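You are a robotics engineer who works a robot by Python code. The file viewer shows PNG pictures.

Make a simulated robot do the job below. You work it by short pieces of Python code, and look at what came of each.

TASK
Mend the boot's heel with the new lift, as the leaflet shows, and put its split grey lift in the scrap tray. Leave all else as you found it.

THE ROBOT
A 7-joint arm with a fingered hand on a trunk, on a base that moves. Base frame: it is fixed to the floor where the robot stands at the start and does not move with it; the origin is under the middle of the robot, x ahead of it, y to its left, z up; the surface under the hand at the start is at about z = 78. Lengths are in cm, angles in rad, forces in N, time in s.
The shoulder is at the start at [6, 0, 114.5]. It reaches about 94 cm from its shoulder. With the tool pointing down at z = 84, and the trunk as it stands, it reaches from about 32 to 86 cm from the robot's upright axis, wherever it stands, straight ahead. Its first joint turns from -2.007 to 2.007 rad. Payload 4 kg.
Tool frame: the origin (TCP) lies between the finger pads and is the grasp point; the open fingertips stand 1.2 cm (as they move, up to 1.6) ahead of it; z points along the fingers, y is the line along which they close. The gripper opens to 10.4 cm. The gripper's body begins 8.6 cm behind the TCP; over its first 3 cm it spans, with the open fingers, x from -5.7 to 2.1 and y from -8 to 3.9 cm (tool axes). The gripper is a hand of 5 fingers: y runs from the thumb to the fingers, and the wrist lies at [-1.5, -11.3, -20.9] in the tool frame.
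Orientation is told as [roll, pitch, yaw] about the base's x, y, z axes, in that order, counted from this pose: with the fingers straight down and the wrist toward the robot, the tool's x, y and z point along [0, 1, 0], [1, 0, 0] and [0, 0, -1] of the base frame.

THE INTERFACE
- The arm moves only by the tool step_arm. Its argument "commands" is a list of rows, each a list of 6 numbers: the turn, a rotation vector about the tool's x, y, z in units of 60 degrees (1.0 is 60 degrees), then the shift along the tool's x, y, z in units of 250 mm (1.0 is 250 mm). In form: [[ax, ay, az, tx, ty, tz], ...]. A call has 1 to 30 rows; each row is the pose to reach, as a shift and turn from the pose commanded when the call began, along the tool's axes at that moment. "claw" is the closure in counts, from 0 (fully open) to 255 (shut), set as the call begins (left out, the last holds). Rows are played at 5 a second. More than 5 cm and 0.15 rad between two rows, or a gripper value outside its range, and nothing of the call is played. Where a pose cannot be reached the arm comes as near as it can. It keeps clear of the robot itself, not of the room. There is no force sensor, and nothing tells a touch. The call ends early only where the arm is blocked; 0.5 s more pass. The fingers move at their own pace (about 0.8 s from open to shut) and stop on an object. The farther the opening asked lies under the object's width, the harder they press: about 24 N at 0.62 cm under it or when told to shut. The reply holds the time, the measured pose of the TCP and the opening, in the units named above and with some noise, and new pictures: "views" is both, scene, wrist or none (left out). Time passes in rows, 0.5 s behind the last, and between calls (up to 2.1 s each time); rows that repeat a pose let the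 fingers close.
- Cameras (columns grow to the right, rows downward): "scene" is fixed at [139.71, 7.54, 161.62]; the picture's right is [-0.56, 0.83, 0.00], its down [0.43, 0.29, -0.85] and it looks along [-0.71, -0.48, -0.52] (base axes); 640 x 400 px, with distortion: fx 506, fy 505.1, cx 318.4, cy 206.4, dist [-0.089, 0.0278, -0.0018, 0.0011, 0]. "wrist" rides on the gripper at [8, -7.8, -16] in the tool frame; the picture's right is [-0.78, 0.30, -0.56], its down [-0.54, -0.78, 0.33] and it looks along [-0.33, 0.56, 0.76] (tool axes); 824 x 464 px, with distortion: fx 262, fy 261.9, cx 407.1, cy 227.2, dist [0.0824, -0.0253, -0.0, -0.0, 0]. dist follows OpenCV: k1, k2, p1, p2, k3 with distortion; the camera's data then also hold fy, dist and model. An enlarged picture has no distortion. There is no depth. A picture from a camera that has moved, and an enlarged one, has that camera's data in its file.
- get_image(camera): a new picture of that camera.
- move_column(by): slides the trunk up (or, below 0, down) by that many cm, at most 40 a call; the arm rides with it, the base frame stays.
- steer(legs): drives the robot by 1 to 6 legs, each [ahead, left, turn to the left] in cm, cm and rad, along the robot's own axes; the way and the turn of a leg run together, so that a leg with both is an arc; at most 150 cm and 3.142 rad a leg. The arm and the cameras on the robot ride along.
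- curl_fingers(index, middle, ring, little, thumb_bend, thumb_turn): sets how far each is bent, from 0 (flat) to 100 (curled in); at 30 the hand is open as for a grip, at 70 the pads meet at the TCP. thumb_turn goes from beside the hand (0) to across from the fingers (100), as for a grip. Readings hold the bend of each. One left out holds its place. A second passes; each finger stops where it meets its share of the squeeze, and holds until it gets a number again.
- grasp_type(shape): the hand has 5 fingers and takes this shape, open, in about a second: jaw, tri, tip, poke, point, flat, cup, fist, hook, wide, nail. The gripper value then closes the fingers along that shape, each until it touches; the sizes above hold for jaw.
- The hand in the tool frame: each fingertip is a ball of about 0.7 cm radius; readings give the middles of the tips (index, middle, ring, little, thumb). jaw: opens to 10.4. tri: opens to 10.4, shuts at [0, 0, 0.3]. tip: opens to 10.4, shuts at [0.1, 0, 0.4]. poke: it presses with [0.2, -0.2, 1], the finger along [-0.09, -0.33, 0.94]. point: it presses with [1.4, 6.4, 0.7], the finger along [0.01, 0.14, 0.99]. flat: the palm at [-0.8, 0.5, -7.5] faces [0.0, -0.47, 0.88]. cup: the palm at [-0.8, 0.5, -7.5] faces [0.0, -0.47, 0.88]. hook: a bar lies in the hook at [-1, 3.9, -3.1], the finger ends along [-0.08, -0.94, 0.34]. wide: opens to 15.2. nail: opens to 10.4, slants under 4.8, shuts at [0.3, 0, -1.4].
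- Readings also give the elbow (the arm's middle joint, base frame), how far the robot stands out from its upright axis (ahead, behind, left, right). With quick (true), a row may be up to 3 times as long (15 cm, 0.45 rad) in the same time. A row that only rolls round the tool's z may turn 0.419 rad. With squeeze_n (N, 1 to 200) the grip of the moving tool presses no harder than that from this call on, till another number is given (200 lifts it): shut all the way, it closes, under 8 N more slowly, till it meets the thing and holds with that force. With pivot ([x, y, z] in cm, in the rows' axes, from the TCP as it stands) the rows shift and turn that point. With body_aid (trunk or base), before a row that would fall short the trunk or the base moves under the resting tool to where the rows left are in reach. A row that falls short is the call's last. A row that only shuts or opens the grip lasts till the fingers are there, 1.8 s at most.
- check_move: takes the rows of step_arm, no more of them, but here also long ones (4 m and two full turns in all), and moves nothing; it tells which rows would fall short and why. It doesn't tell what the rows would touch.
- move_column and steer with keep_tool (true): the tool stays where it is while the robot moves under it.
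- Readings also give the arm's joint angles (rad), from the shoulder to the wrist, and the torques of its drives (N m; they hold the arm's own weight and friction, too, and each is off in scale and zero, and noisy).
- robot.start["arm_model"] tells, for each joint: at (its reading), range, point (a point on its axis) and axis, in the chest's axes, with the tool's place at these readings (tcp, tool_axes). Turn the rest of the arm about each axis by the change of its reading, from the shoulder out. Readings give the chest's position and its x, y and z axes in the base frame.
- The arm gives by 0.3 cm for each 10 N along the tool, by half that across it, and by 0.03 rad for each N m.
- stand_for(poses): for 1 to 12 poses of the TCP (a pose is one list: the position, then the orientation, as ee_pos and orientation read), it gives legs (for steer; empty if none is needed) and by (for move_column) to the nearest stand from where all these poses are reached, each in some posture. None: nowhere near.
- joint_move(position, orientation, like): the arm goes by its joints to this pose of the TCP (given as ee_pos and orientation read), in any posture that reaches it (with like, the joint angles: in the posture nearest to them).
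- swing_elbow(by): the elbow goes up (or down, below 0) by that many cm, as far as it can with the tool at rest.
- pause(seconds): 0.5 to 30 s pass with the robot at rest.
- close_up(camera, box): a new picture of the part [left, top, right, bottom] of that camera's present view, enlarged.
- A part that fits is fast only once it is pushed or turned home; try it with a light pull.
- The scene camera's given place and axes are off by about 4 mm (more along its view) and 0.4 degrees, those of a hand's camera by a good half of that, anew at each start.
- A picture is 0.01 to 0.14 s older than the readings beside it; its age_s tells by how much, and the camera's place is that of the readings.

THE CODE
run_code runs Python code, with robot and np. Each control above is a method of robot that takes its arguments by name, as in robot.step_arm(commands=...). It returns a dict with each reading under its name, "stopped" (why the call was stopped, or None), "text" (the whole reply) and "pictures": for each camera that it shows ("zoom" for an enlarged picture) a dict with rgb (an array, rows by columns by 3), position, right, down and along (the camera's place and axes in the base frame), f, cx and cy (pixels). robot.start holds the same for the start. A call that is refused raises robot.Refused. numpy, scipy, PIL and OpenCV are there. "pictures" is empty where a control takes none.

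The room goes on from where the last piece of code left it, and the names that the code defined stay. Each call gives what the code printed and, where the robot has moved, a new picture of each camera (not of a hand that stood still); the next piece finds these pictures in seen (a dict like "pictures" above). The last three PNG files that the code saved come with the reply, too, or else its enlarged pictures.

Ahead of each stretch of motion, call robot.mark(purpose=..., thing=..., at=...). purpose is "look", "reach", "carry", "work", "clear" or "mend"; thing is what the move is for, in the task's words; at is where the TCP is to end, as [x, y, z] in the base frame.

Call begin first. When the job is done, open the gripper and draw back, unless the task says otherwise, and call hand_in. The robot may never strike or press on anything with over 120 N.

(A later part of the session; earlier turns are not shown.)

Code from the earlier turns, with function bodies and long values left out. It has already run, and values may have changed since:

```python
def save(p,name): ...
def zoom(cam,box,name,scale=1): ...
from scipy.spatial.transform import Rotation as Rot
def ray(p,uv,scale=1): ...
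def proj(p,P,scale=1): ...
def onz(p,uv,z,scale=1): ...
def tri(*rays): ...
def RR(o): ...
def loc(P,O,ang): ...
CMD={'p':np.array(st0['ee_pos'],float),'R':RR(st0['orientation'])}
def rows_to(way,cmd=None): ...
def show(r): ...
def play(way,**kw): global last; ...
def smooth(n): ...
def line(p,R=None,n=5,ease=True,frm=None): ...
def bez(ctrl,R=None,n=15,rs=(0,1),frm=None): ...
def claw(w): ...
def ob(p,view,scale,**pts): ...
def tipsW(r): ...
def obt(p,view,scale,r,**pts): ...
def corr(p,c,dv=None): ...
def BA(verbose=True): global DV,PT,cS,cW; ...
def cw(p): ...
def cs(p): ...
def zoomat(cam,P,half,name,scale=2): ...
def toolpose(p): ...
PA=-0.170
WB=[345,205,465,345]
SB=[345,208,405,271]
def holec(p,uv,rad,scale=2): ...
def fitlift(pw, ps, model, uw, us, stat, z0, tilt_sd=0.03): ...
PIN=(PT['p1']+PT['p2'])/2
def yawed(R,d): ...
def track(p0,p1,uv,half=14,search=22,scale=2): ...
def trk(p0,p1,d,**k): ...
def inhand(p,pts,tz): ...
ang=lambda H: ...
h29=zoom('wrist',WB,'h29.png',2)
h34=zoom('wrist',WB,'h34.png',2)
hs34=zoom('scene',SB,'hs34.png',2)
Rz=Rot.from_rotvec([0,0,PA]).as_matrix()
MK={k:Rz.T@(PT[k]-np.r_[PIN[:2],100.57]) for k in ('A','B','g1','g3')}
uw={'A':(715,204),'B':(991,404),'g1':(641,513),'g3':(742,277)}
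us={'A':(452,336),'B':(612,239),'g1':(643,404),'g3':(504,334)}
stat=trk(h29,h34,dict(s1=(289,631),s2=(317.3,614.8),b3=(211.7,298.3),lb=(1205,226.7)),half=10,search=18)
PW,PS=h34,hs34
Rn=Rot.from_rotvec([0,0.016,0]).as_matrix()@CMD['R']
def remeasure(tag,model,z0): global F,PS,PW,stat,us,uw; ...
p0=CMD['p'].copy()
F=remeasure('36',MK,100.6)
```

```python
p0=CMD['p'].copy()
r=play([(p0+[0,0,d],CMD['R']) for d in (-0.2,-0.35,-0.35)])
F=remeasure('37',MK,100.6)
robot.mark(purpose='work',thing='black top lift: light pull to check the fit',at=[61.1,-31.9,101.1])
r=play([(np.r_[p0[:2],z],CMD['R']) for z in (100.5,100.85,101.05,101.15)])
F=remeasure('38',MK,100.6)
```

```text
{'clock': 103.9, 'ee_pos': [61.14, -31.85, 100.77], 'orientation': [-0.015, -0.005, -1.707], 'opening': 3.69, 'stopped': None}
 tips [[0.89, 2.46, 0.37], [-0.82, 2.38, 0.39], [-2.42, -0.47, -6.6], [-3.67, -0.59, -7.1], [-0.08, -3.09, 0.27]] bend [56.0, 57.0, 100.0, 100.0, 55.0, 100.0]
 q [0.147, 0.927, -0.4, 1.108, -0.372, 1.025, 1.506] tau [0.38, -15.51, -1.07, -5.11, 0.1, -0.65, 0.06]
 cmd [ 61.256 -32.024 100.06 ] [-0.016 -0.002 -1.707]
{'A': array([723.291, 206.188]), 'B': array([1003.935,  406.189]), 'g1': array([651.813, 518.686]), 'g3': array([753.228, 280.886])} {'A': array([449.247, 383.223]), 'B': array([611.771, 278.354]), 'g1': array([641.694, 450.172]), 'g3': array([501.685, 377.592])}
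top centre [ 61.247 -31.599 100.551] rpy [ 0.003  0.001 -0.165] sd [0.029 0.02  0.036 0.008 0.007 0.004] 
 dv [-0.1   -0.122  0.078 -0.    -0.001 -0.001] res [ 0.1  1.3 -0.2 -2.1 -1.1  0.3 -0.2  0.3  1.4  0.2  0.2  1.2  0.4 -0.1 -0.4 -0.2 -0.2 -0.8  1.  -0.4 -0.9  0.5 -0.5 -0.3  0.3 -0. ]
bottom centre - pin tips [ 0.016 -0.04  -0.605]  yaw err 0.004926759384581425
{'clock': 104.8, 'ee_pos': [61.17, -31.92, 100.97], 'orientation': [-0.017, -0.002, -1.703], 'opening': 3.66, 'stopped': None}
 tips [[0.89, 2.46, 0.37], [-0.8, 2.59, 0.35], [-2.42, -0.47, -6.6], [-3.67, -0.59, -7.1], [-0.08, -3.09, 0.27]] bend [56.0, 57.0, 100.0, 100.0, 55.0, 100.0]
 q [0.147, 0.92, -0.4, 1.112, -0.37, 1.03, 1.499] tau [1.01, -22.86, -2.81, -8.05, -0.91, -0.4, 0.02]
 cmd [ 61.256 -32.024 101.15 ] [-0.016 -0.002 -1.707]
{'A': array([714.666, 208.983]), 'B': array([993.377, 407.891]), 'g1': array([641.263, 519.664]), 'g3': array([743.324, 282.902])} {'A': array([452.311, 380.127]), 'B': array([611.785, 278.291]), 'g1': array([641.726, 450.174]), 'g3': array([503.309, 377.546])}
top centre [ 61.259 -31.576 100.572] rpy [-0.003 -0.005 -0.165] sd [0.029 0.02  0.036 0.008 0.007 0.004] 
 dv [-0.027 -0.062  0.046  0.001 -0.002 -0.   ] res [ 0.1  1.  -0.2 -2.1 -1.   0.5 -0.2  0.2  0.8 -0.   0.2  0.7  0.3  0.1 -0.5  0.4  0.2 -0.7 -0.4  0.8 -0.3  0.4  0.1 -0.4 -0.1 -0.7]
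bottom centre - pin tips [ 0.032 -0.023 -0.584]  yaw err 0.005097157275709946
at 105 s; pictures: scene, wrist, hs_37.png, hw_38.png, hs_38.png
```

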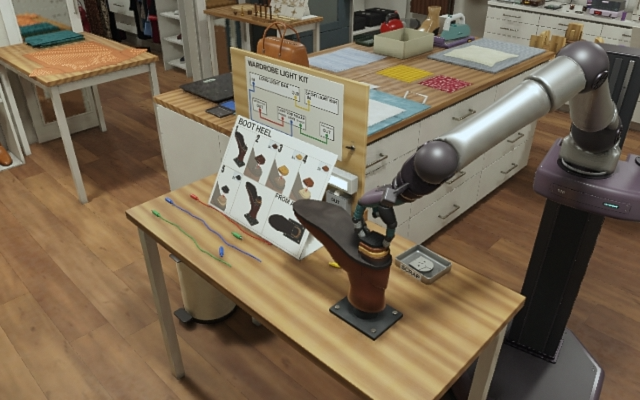

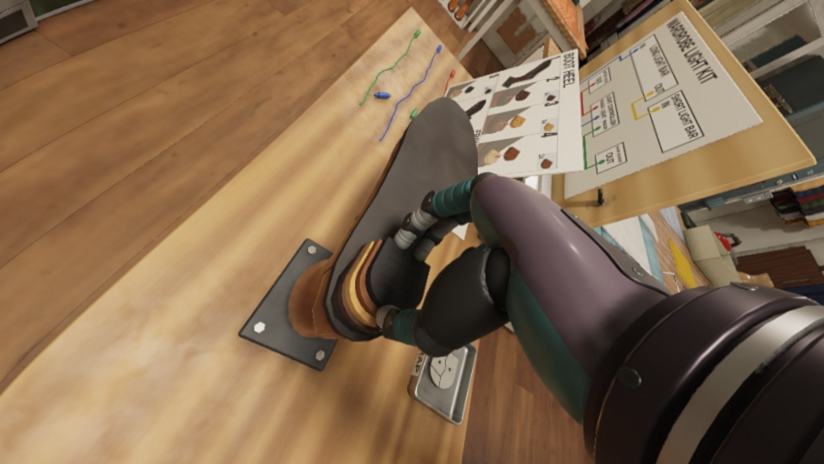

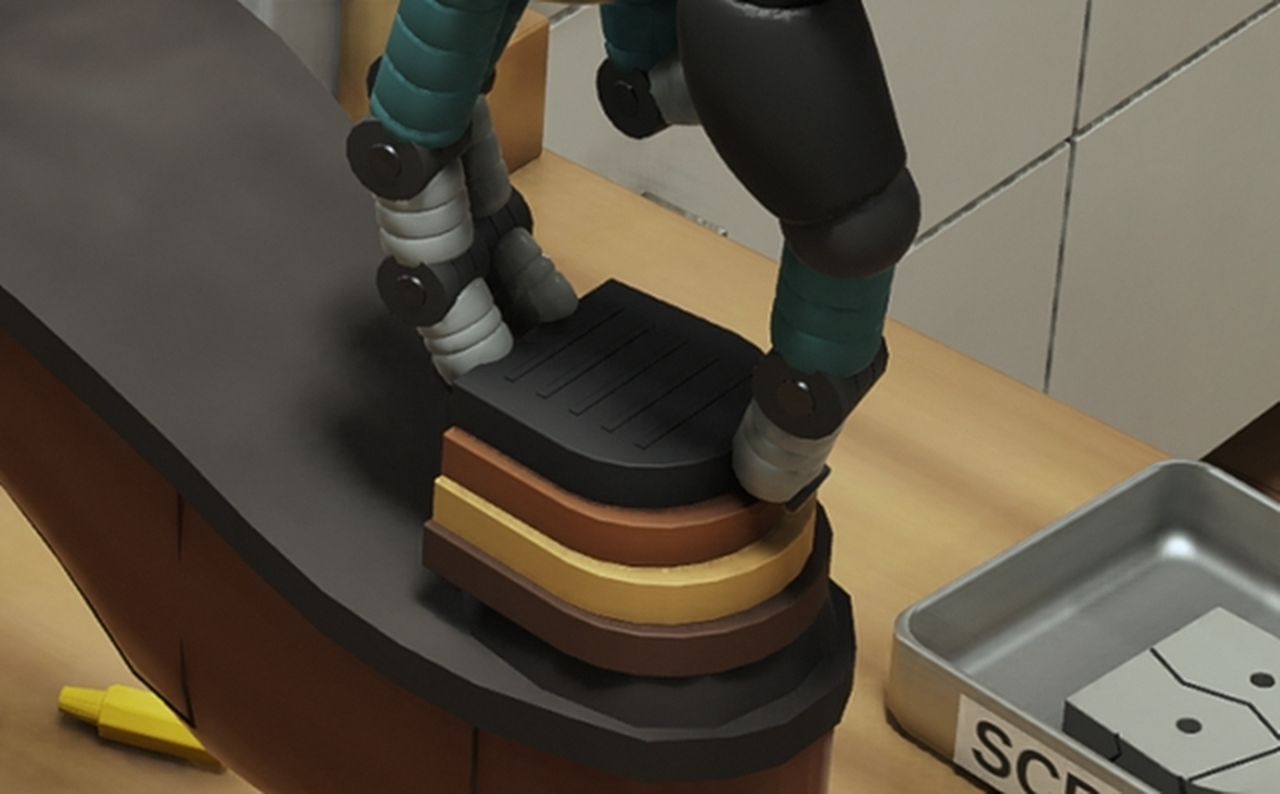

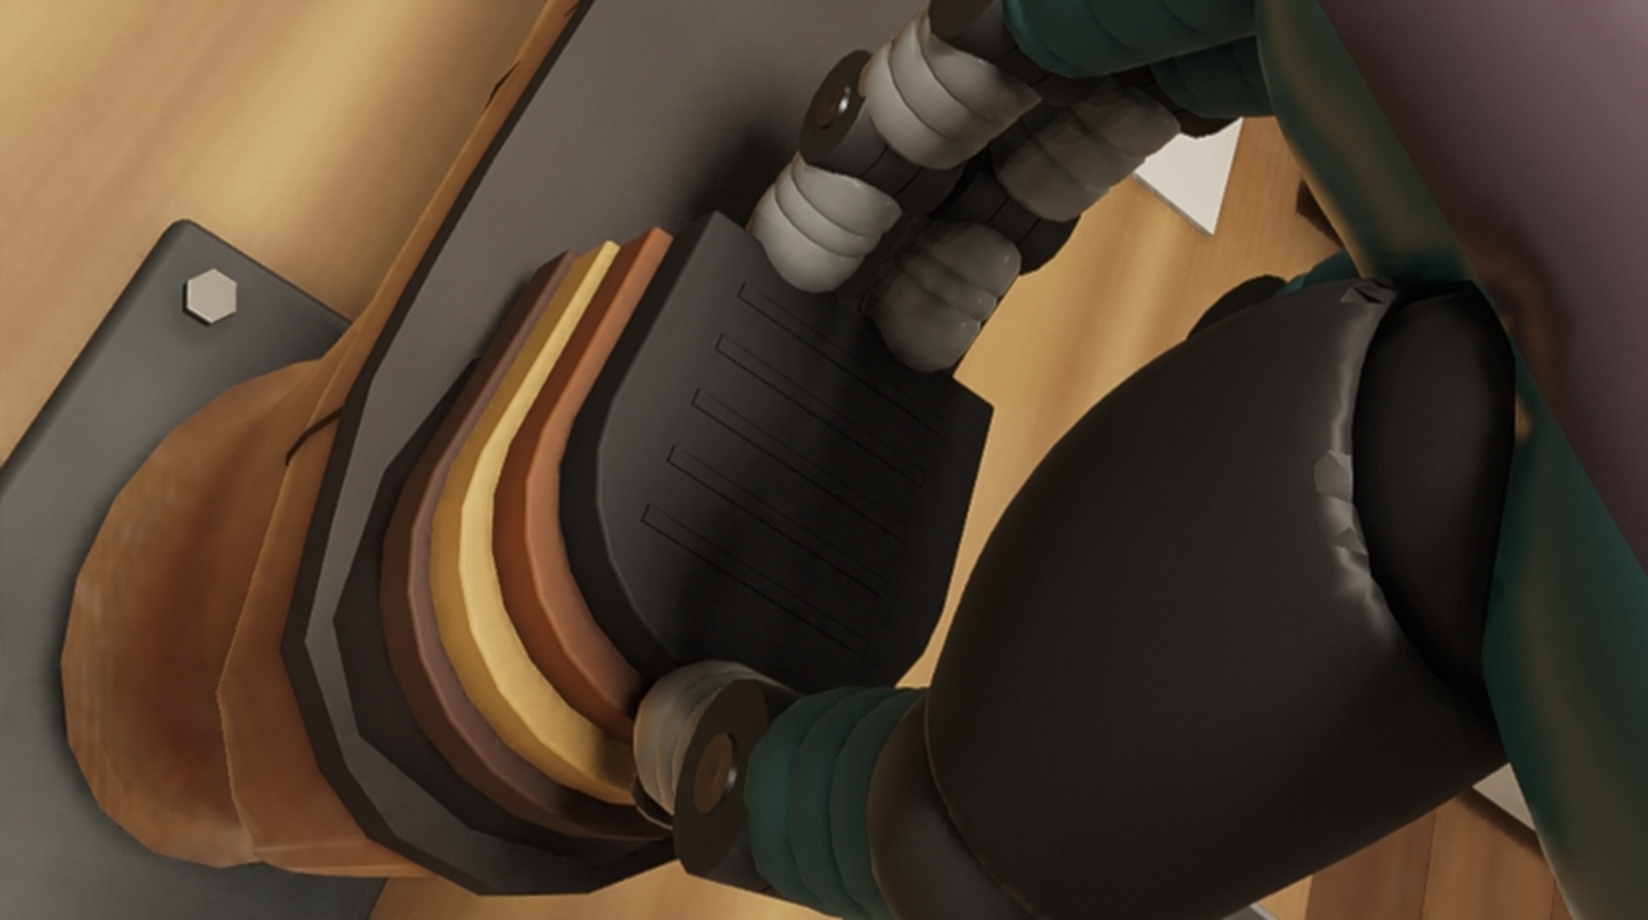

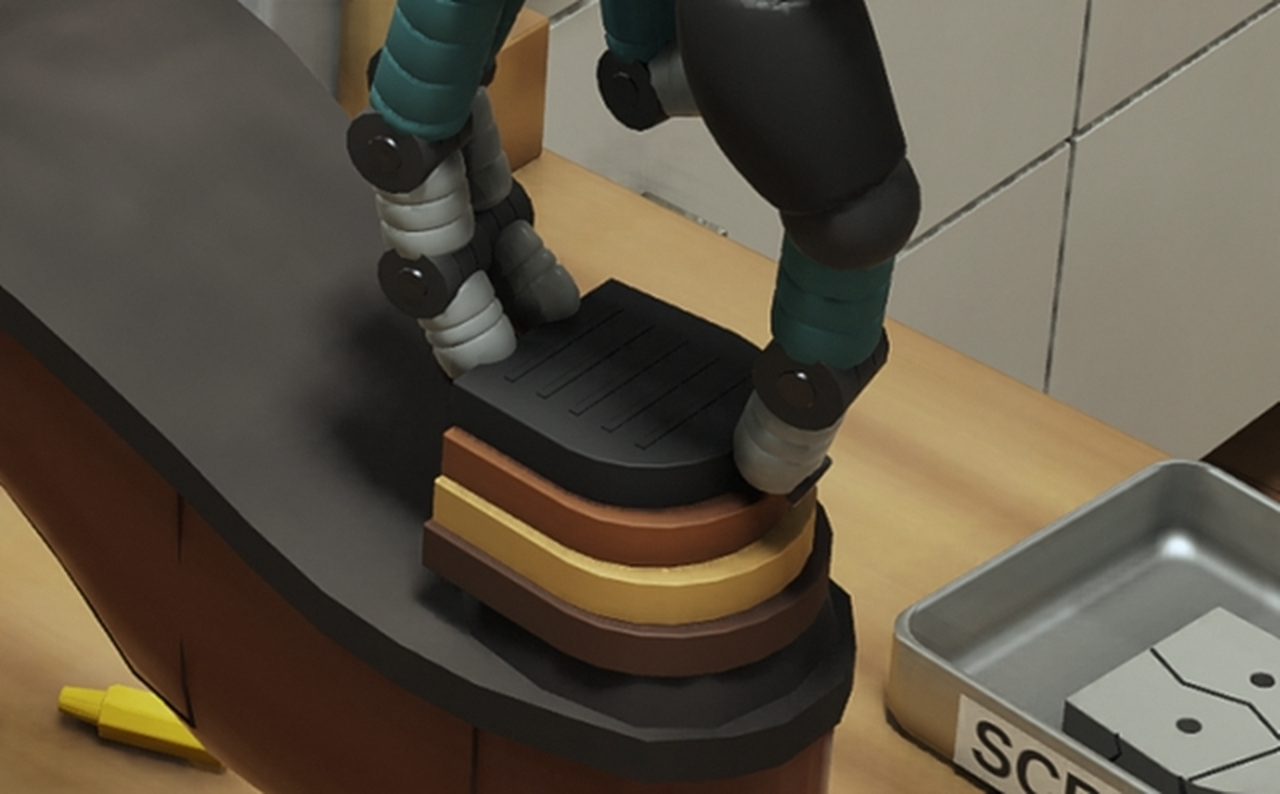

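```python
p0=CMD['p'].copy()
robot.mark(purpose='clear',thing='mended heel',at=[52,-24,115])
r=play([(np.r_[p0[:2],100.95],CMD['R'])]*2,claw=claw(6.4))
p0=CMD['p'].copy()
r=play([(p0+[0,0,0.7],CMD['R'])]+bez([p0+[0,0,9],(57,-28,114),(52,-24,115)],RR([0,0,-1.7]),n=11,frm=(p0+[0,0,1.4],CMD['R'])),claw=0)
e1=zoom('scene',[345,222,405,278],'e1.png',2)
e2=zoom('scene',[130,100,480,350],'e2.png',2)
Wf=robot.get_image(camera='wrist')['pictures']['wrist']
u,v=proj(cw(Wf),[61.2,-31.5,99])[0];e3=zoom('wrist',[int(u-45),int(v-45),int(u+45),int(v+45)],'e3.png',1.5)
```

```text
{'clock': 105.8, 'ee_pos': [61.13, -31.99, 101.09], 'orientation': [-0.015, -0.002, -1.703], 'opening': 6.45, 'stopped': None}
 tips [[0.91, 3.87, 0.28], [-0.72, 3.84, 0.37], [-2.54, -0.63, -6.14], [-3.57, -0.81, -6.61], [-0.06, -4.27, 0.3]] bend [45.0, 45.0, 99.0, 99.0, 45.0, 99.0]
 q [0.147, 0.92, -0.4, 1.112, -0.37, 1.028, 1.499] tau [0.17, -21.26, -2.68, -7.01, -0.75, -0.23, 0.02]
 cmd [ 61.256 -32.024 100.95 ] [-0.016 -0.002 -1.707]
{'clock': 108.7, 'ee_pos': [51.84, -23.83, 115.2], 'orientation': [-0.002, -0.006, -1.704], 'opening': 9.62, 'stopped': None}
 tips [[0.9, 5.38, 0.42], [-0.91, 5.82, 0.37], [-2.49, -0.67, -5.48], [-3.61, -0.77, -6.17], [-0.02, -5.89, 0.09]] bend [33.0, 30.0, 95.0, 96.0, 35.0, 98.0]
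 q [-0.077, 0.447, -0.473, 1.457, -0.475, 1.176, 1.524] tau [0.22, -14.68, -2.0, -7.78, -0.79, -0.12, -0.03]
 cmd [ 52. -24. 115.] [ 0.   0.  -1.7]
at 110 s; pictures: scene, wrist, e1.png, e2.png, e3.png
```

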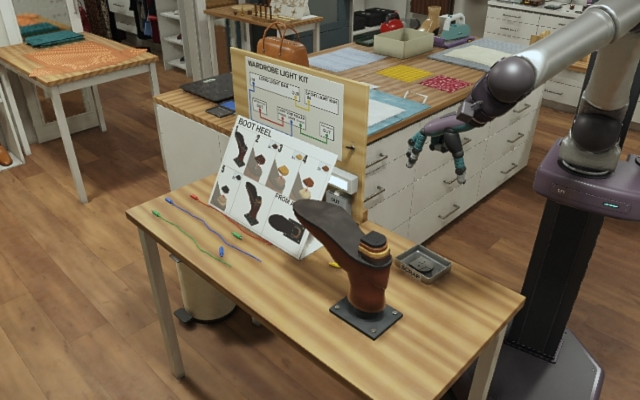

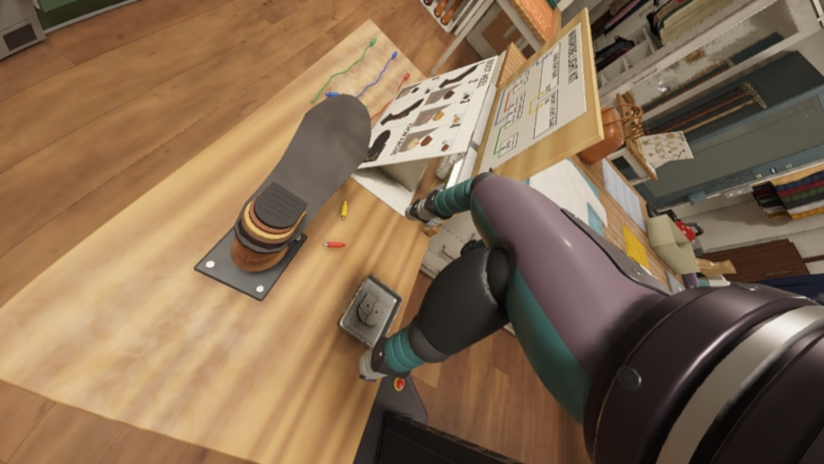

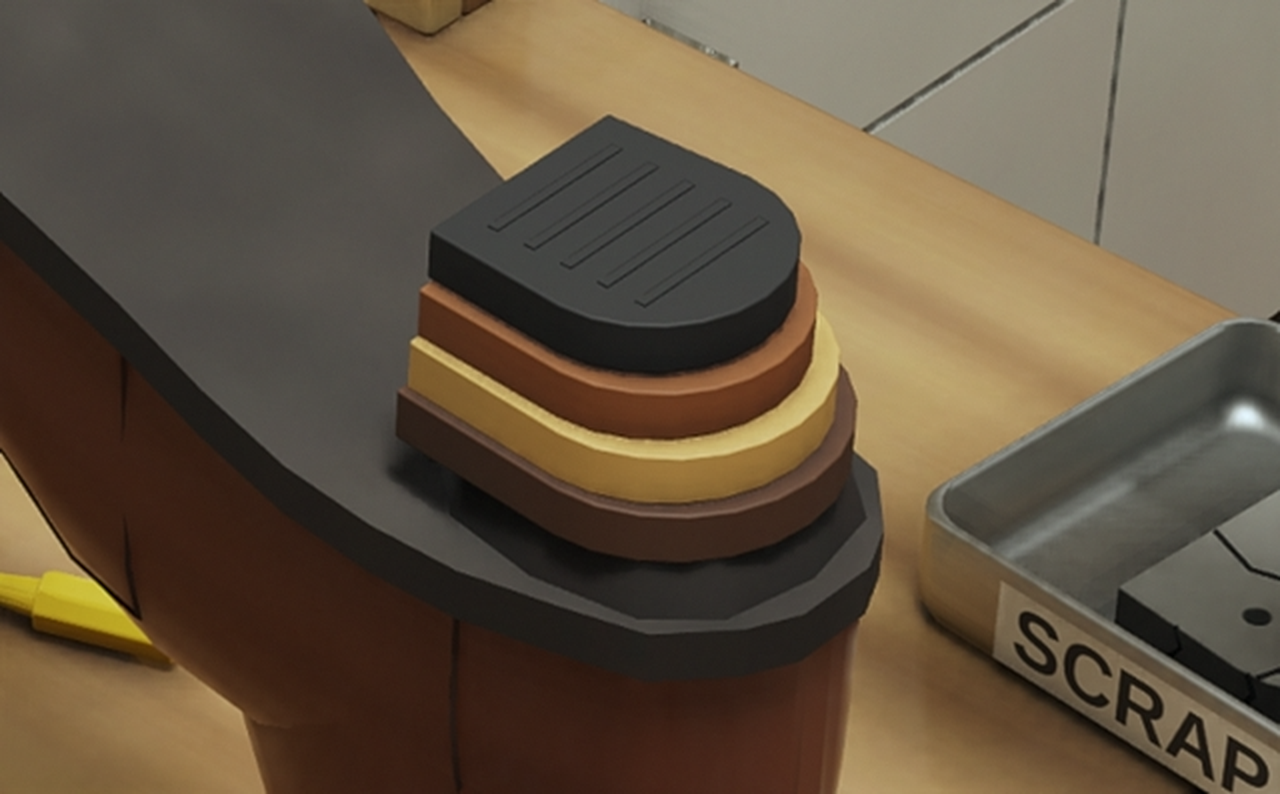

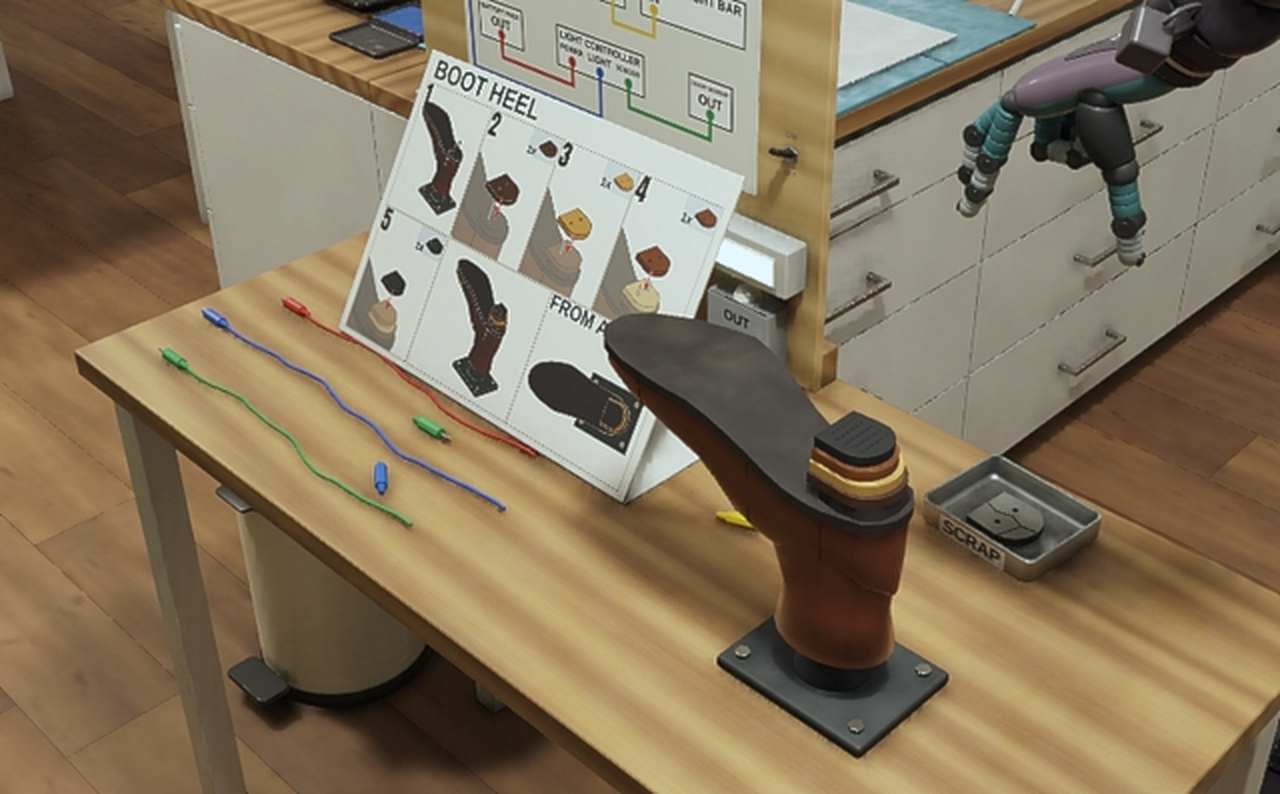

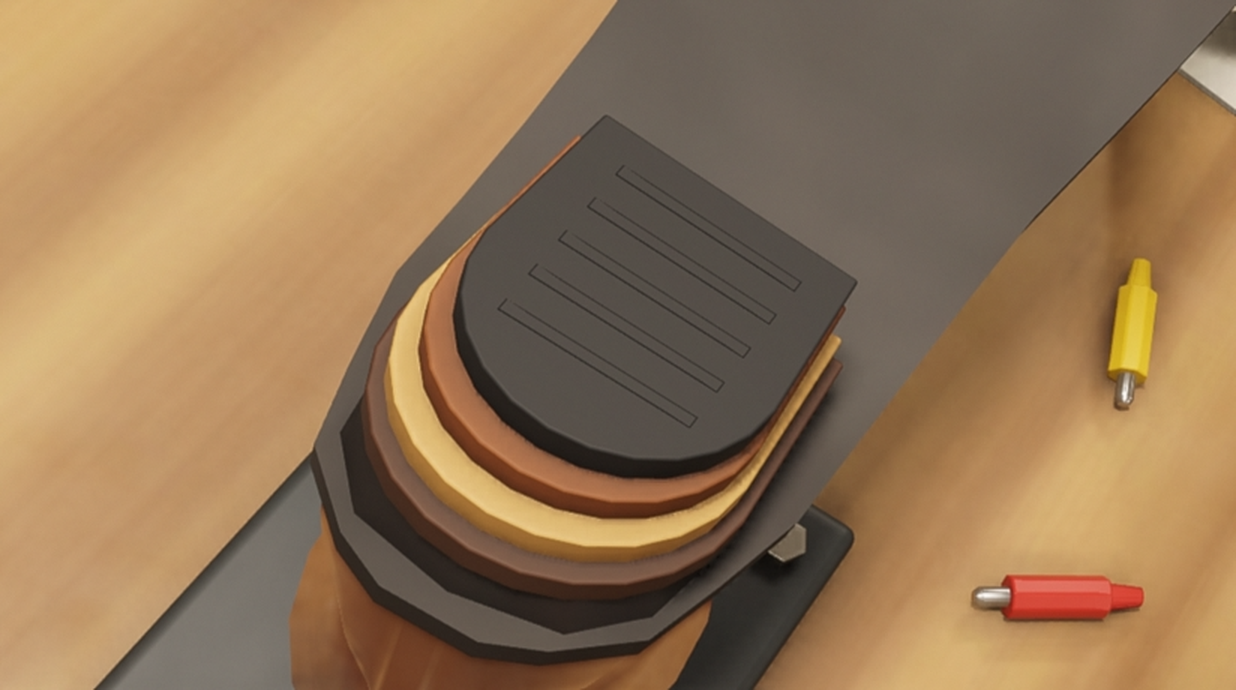

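Request:
hand_in()

```text
Handed in.
```

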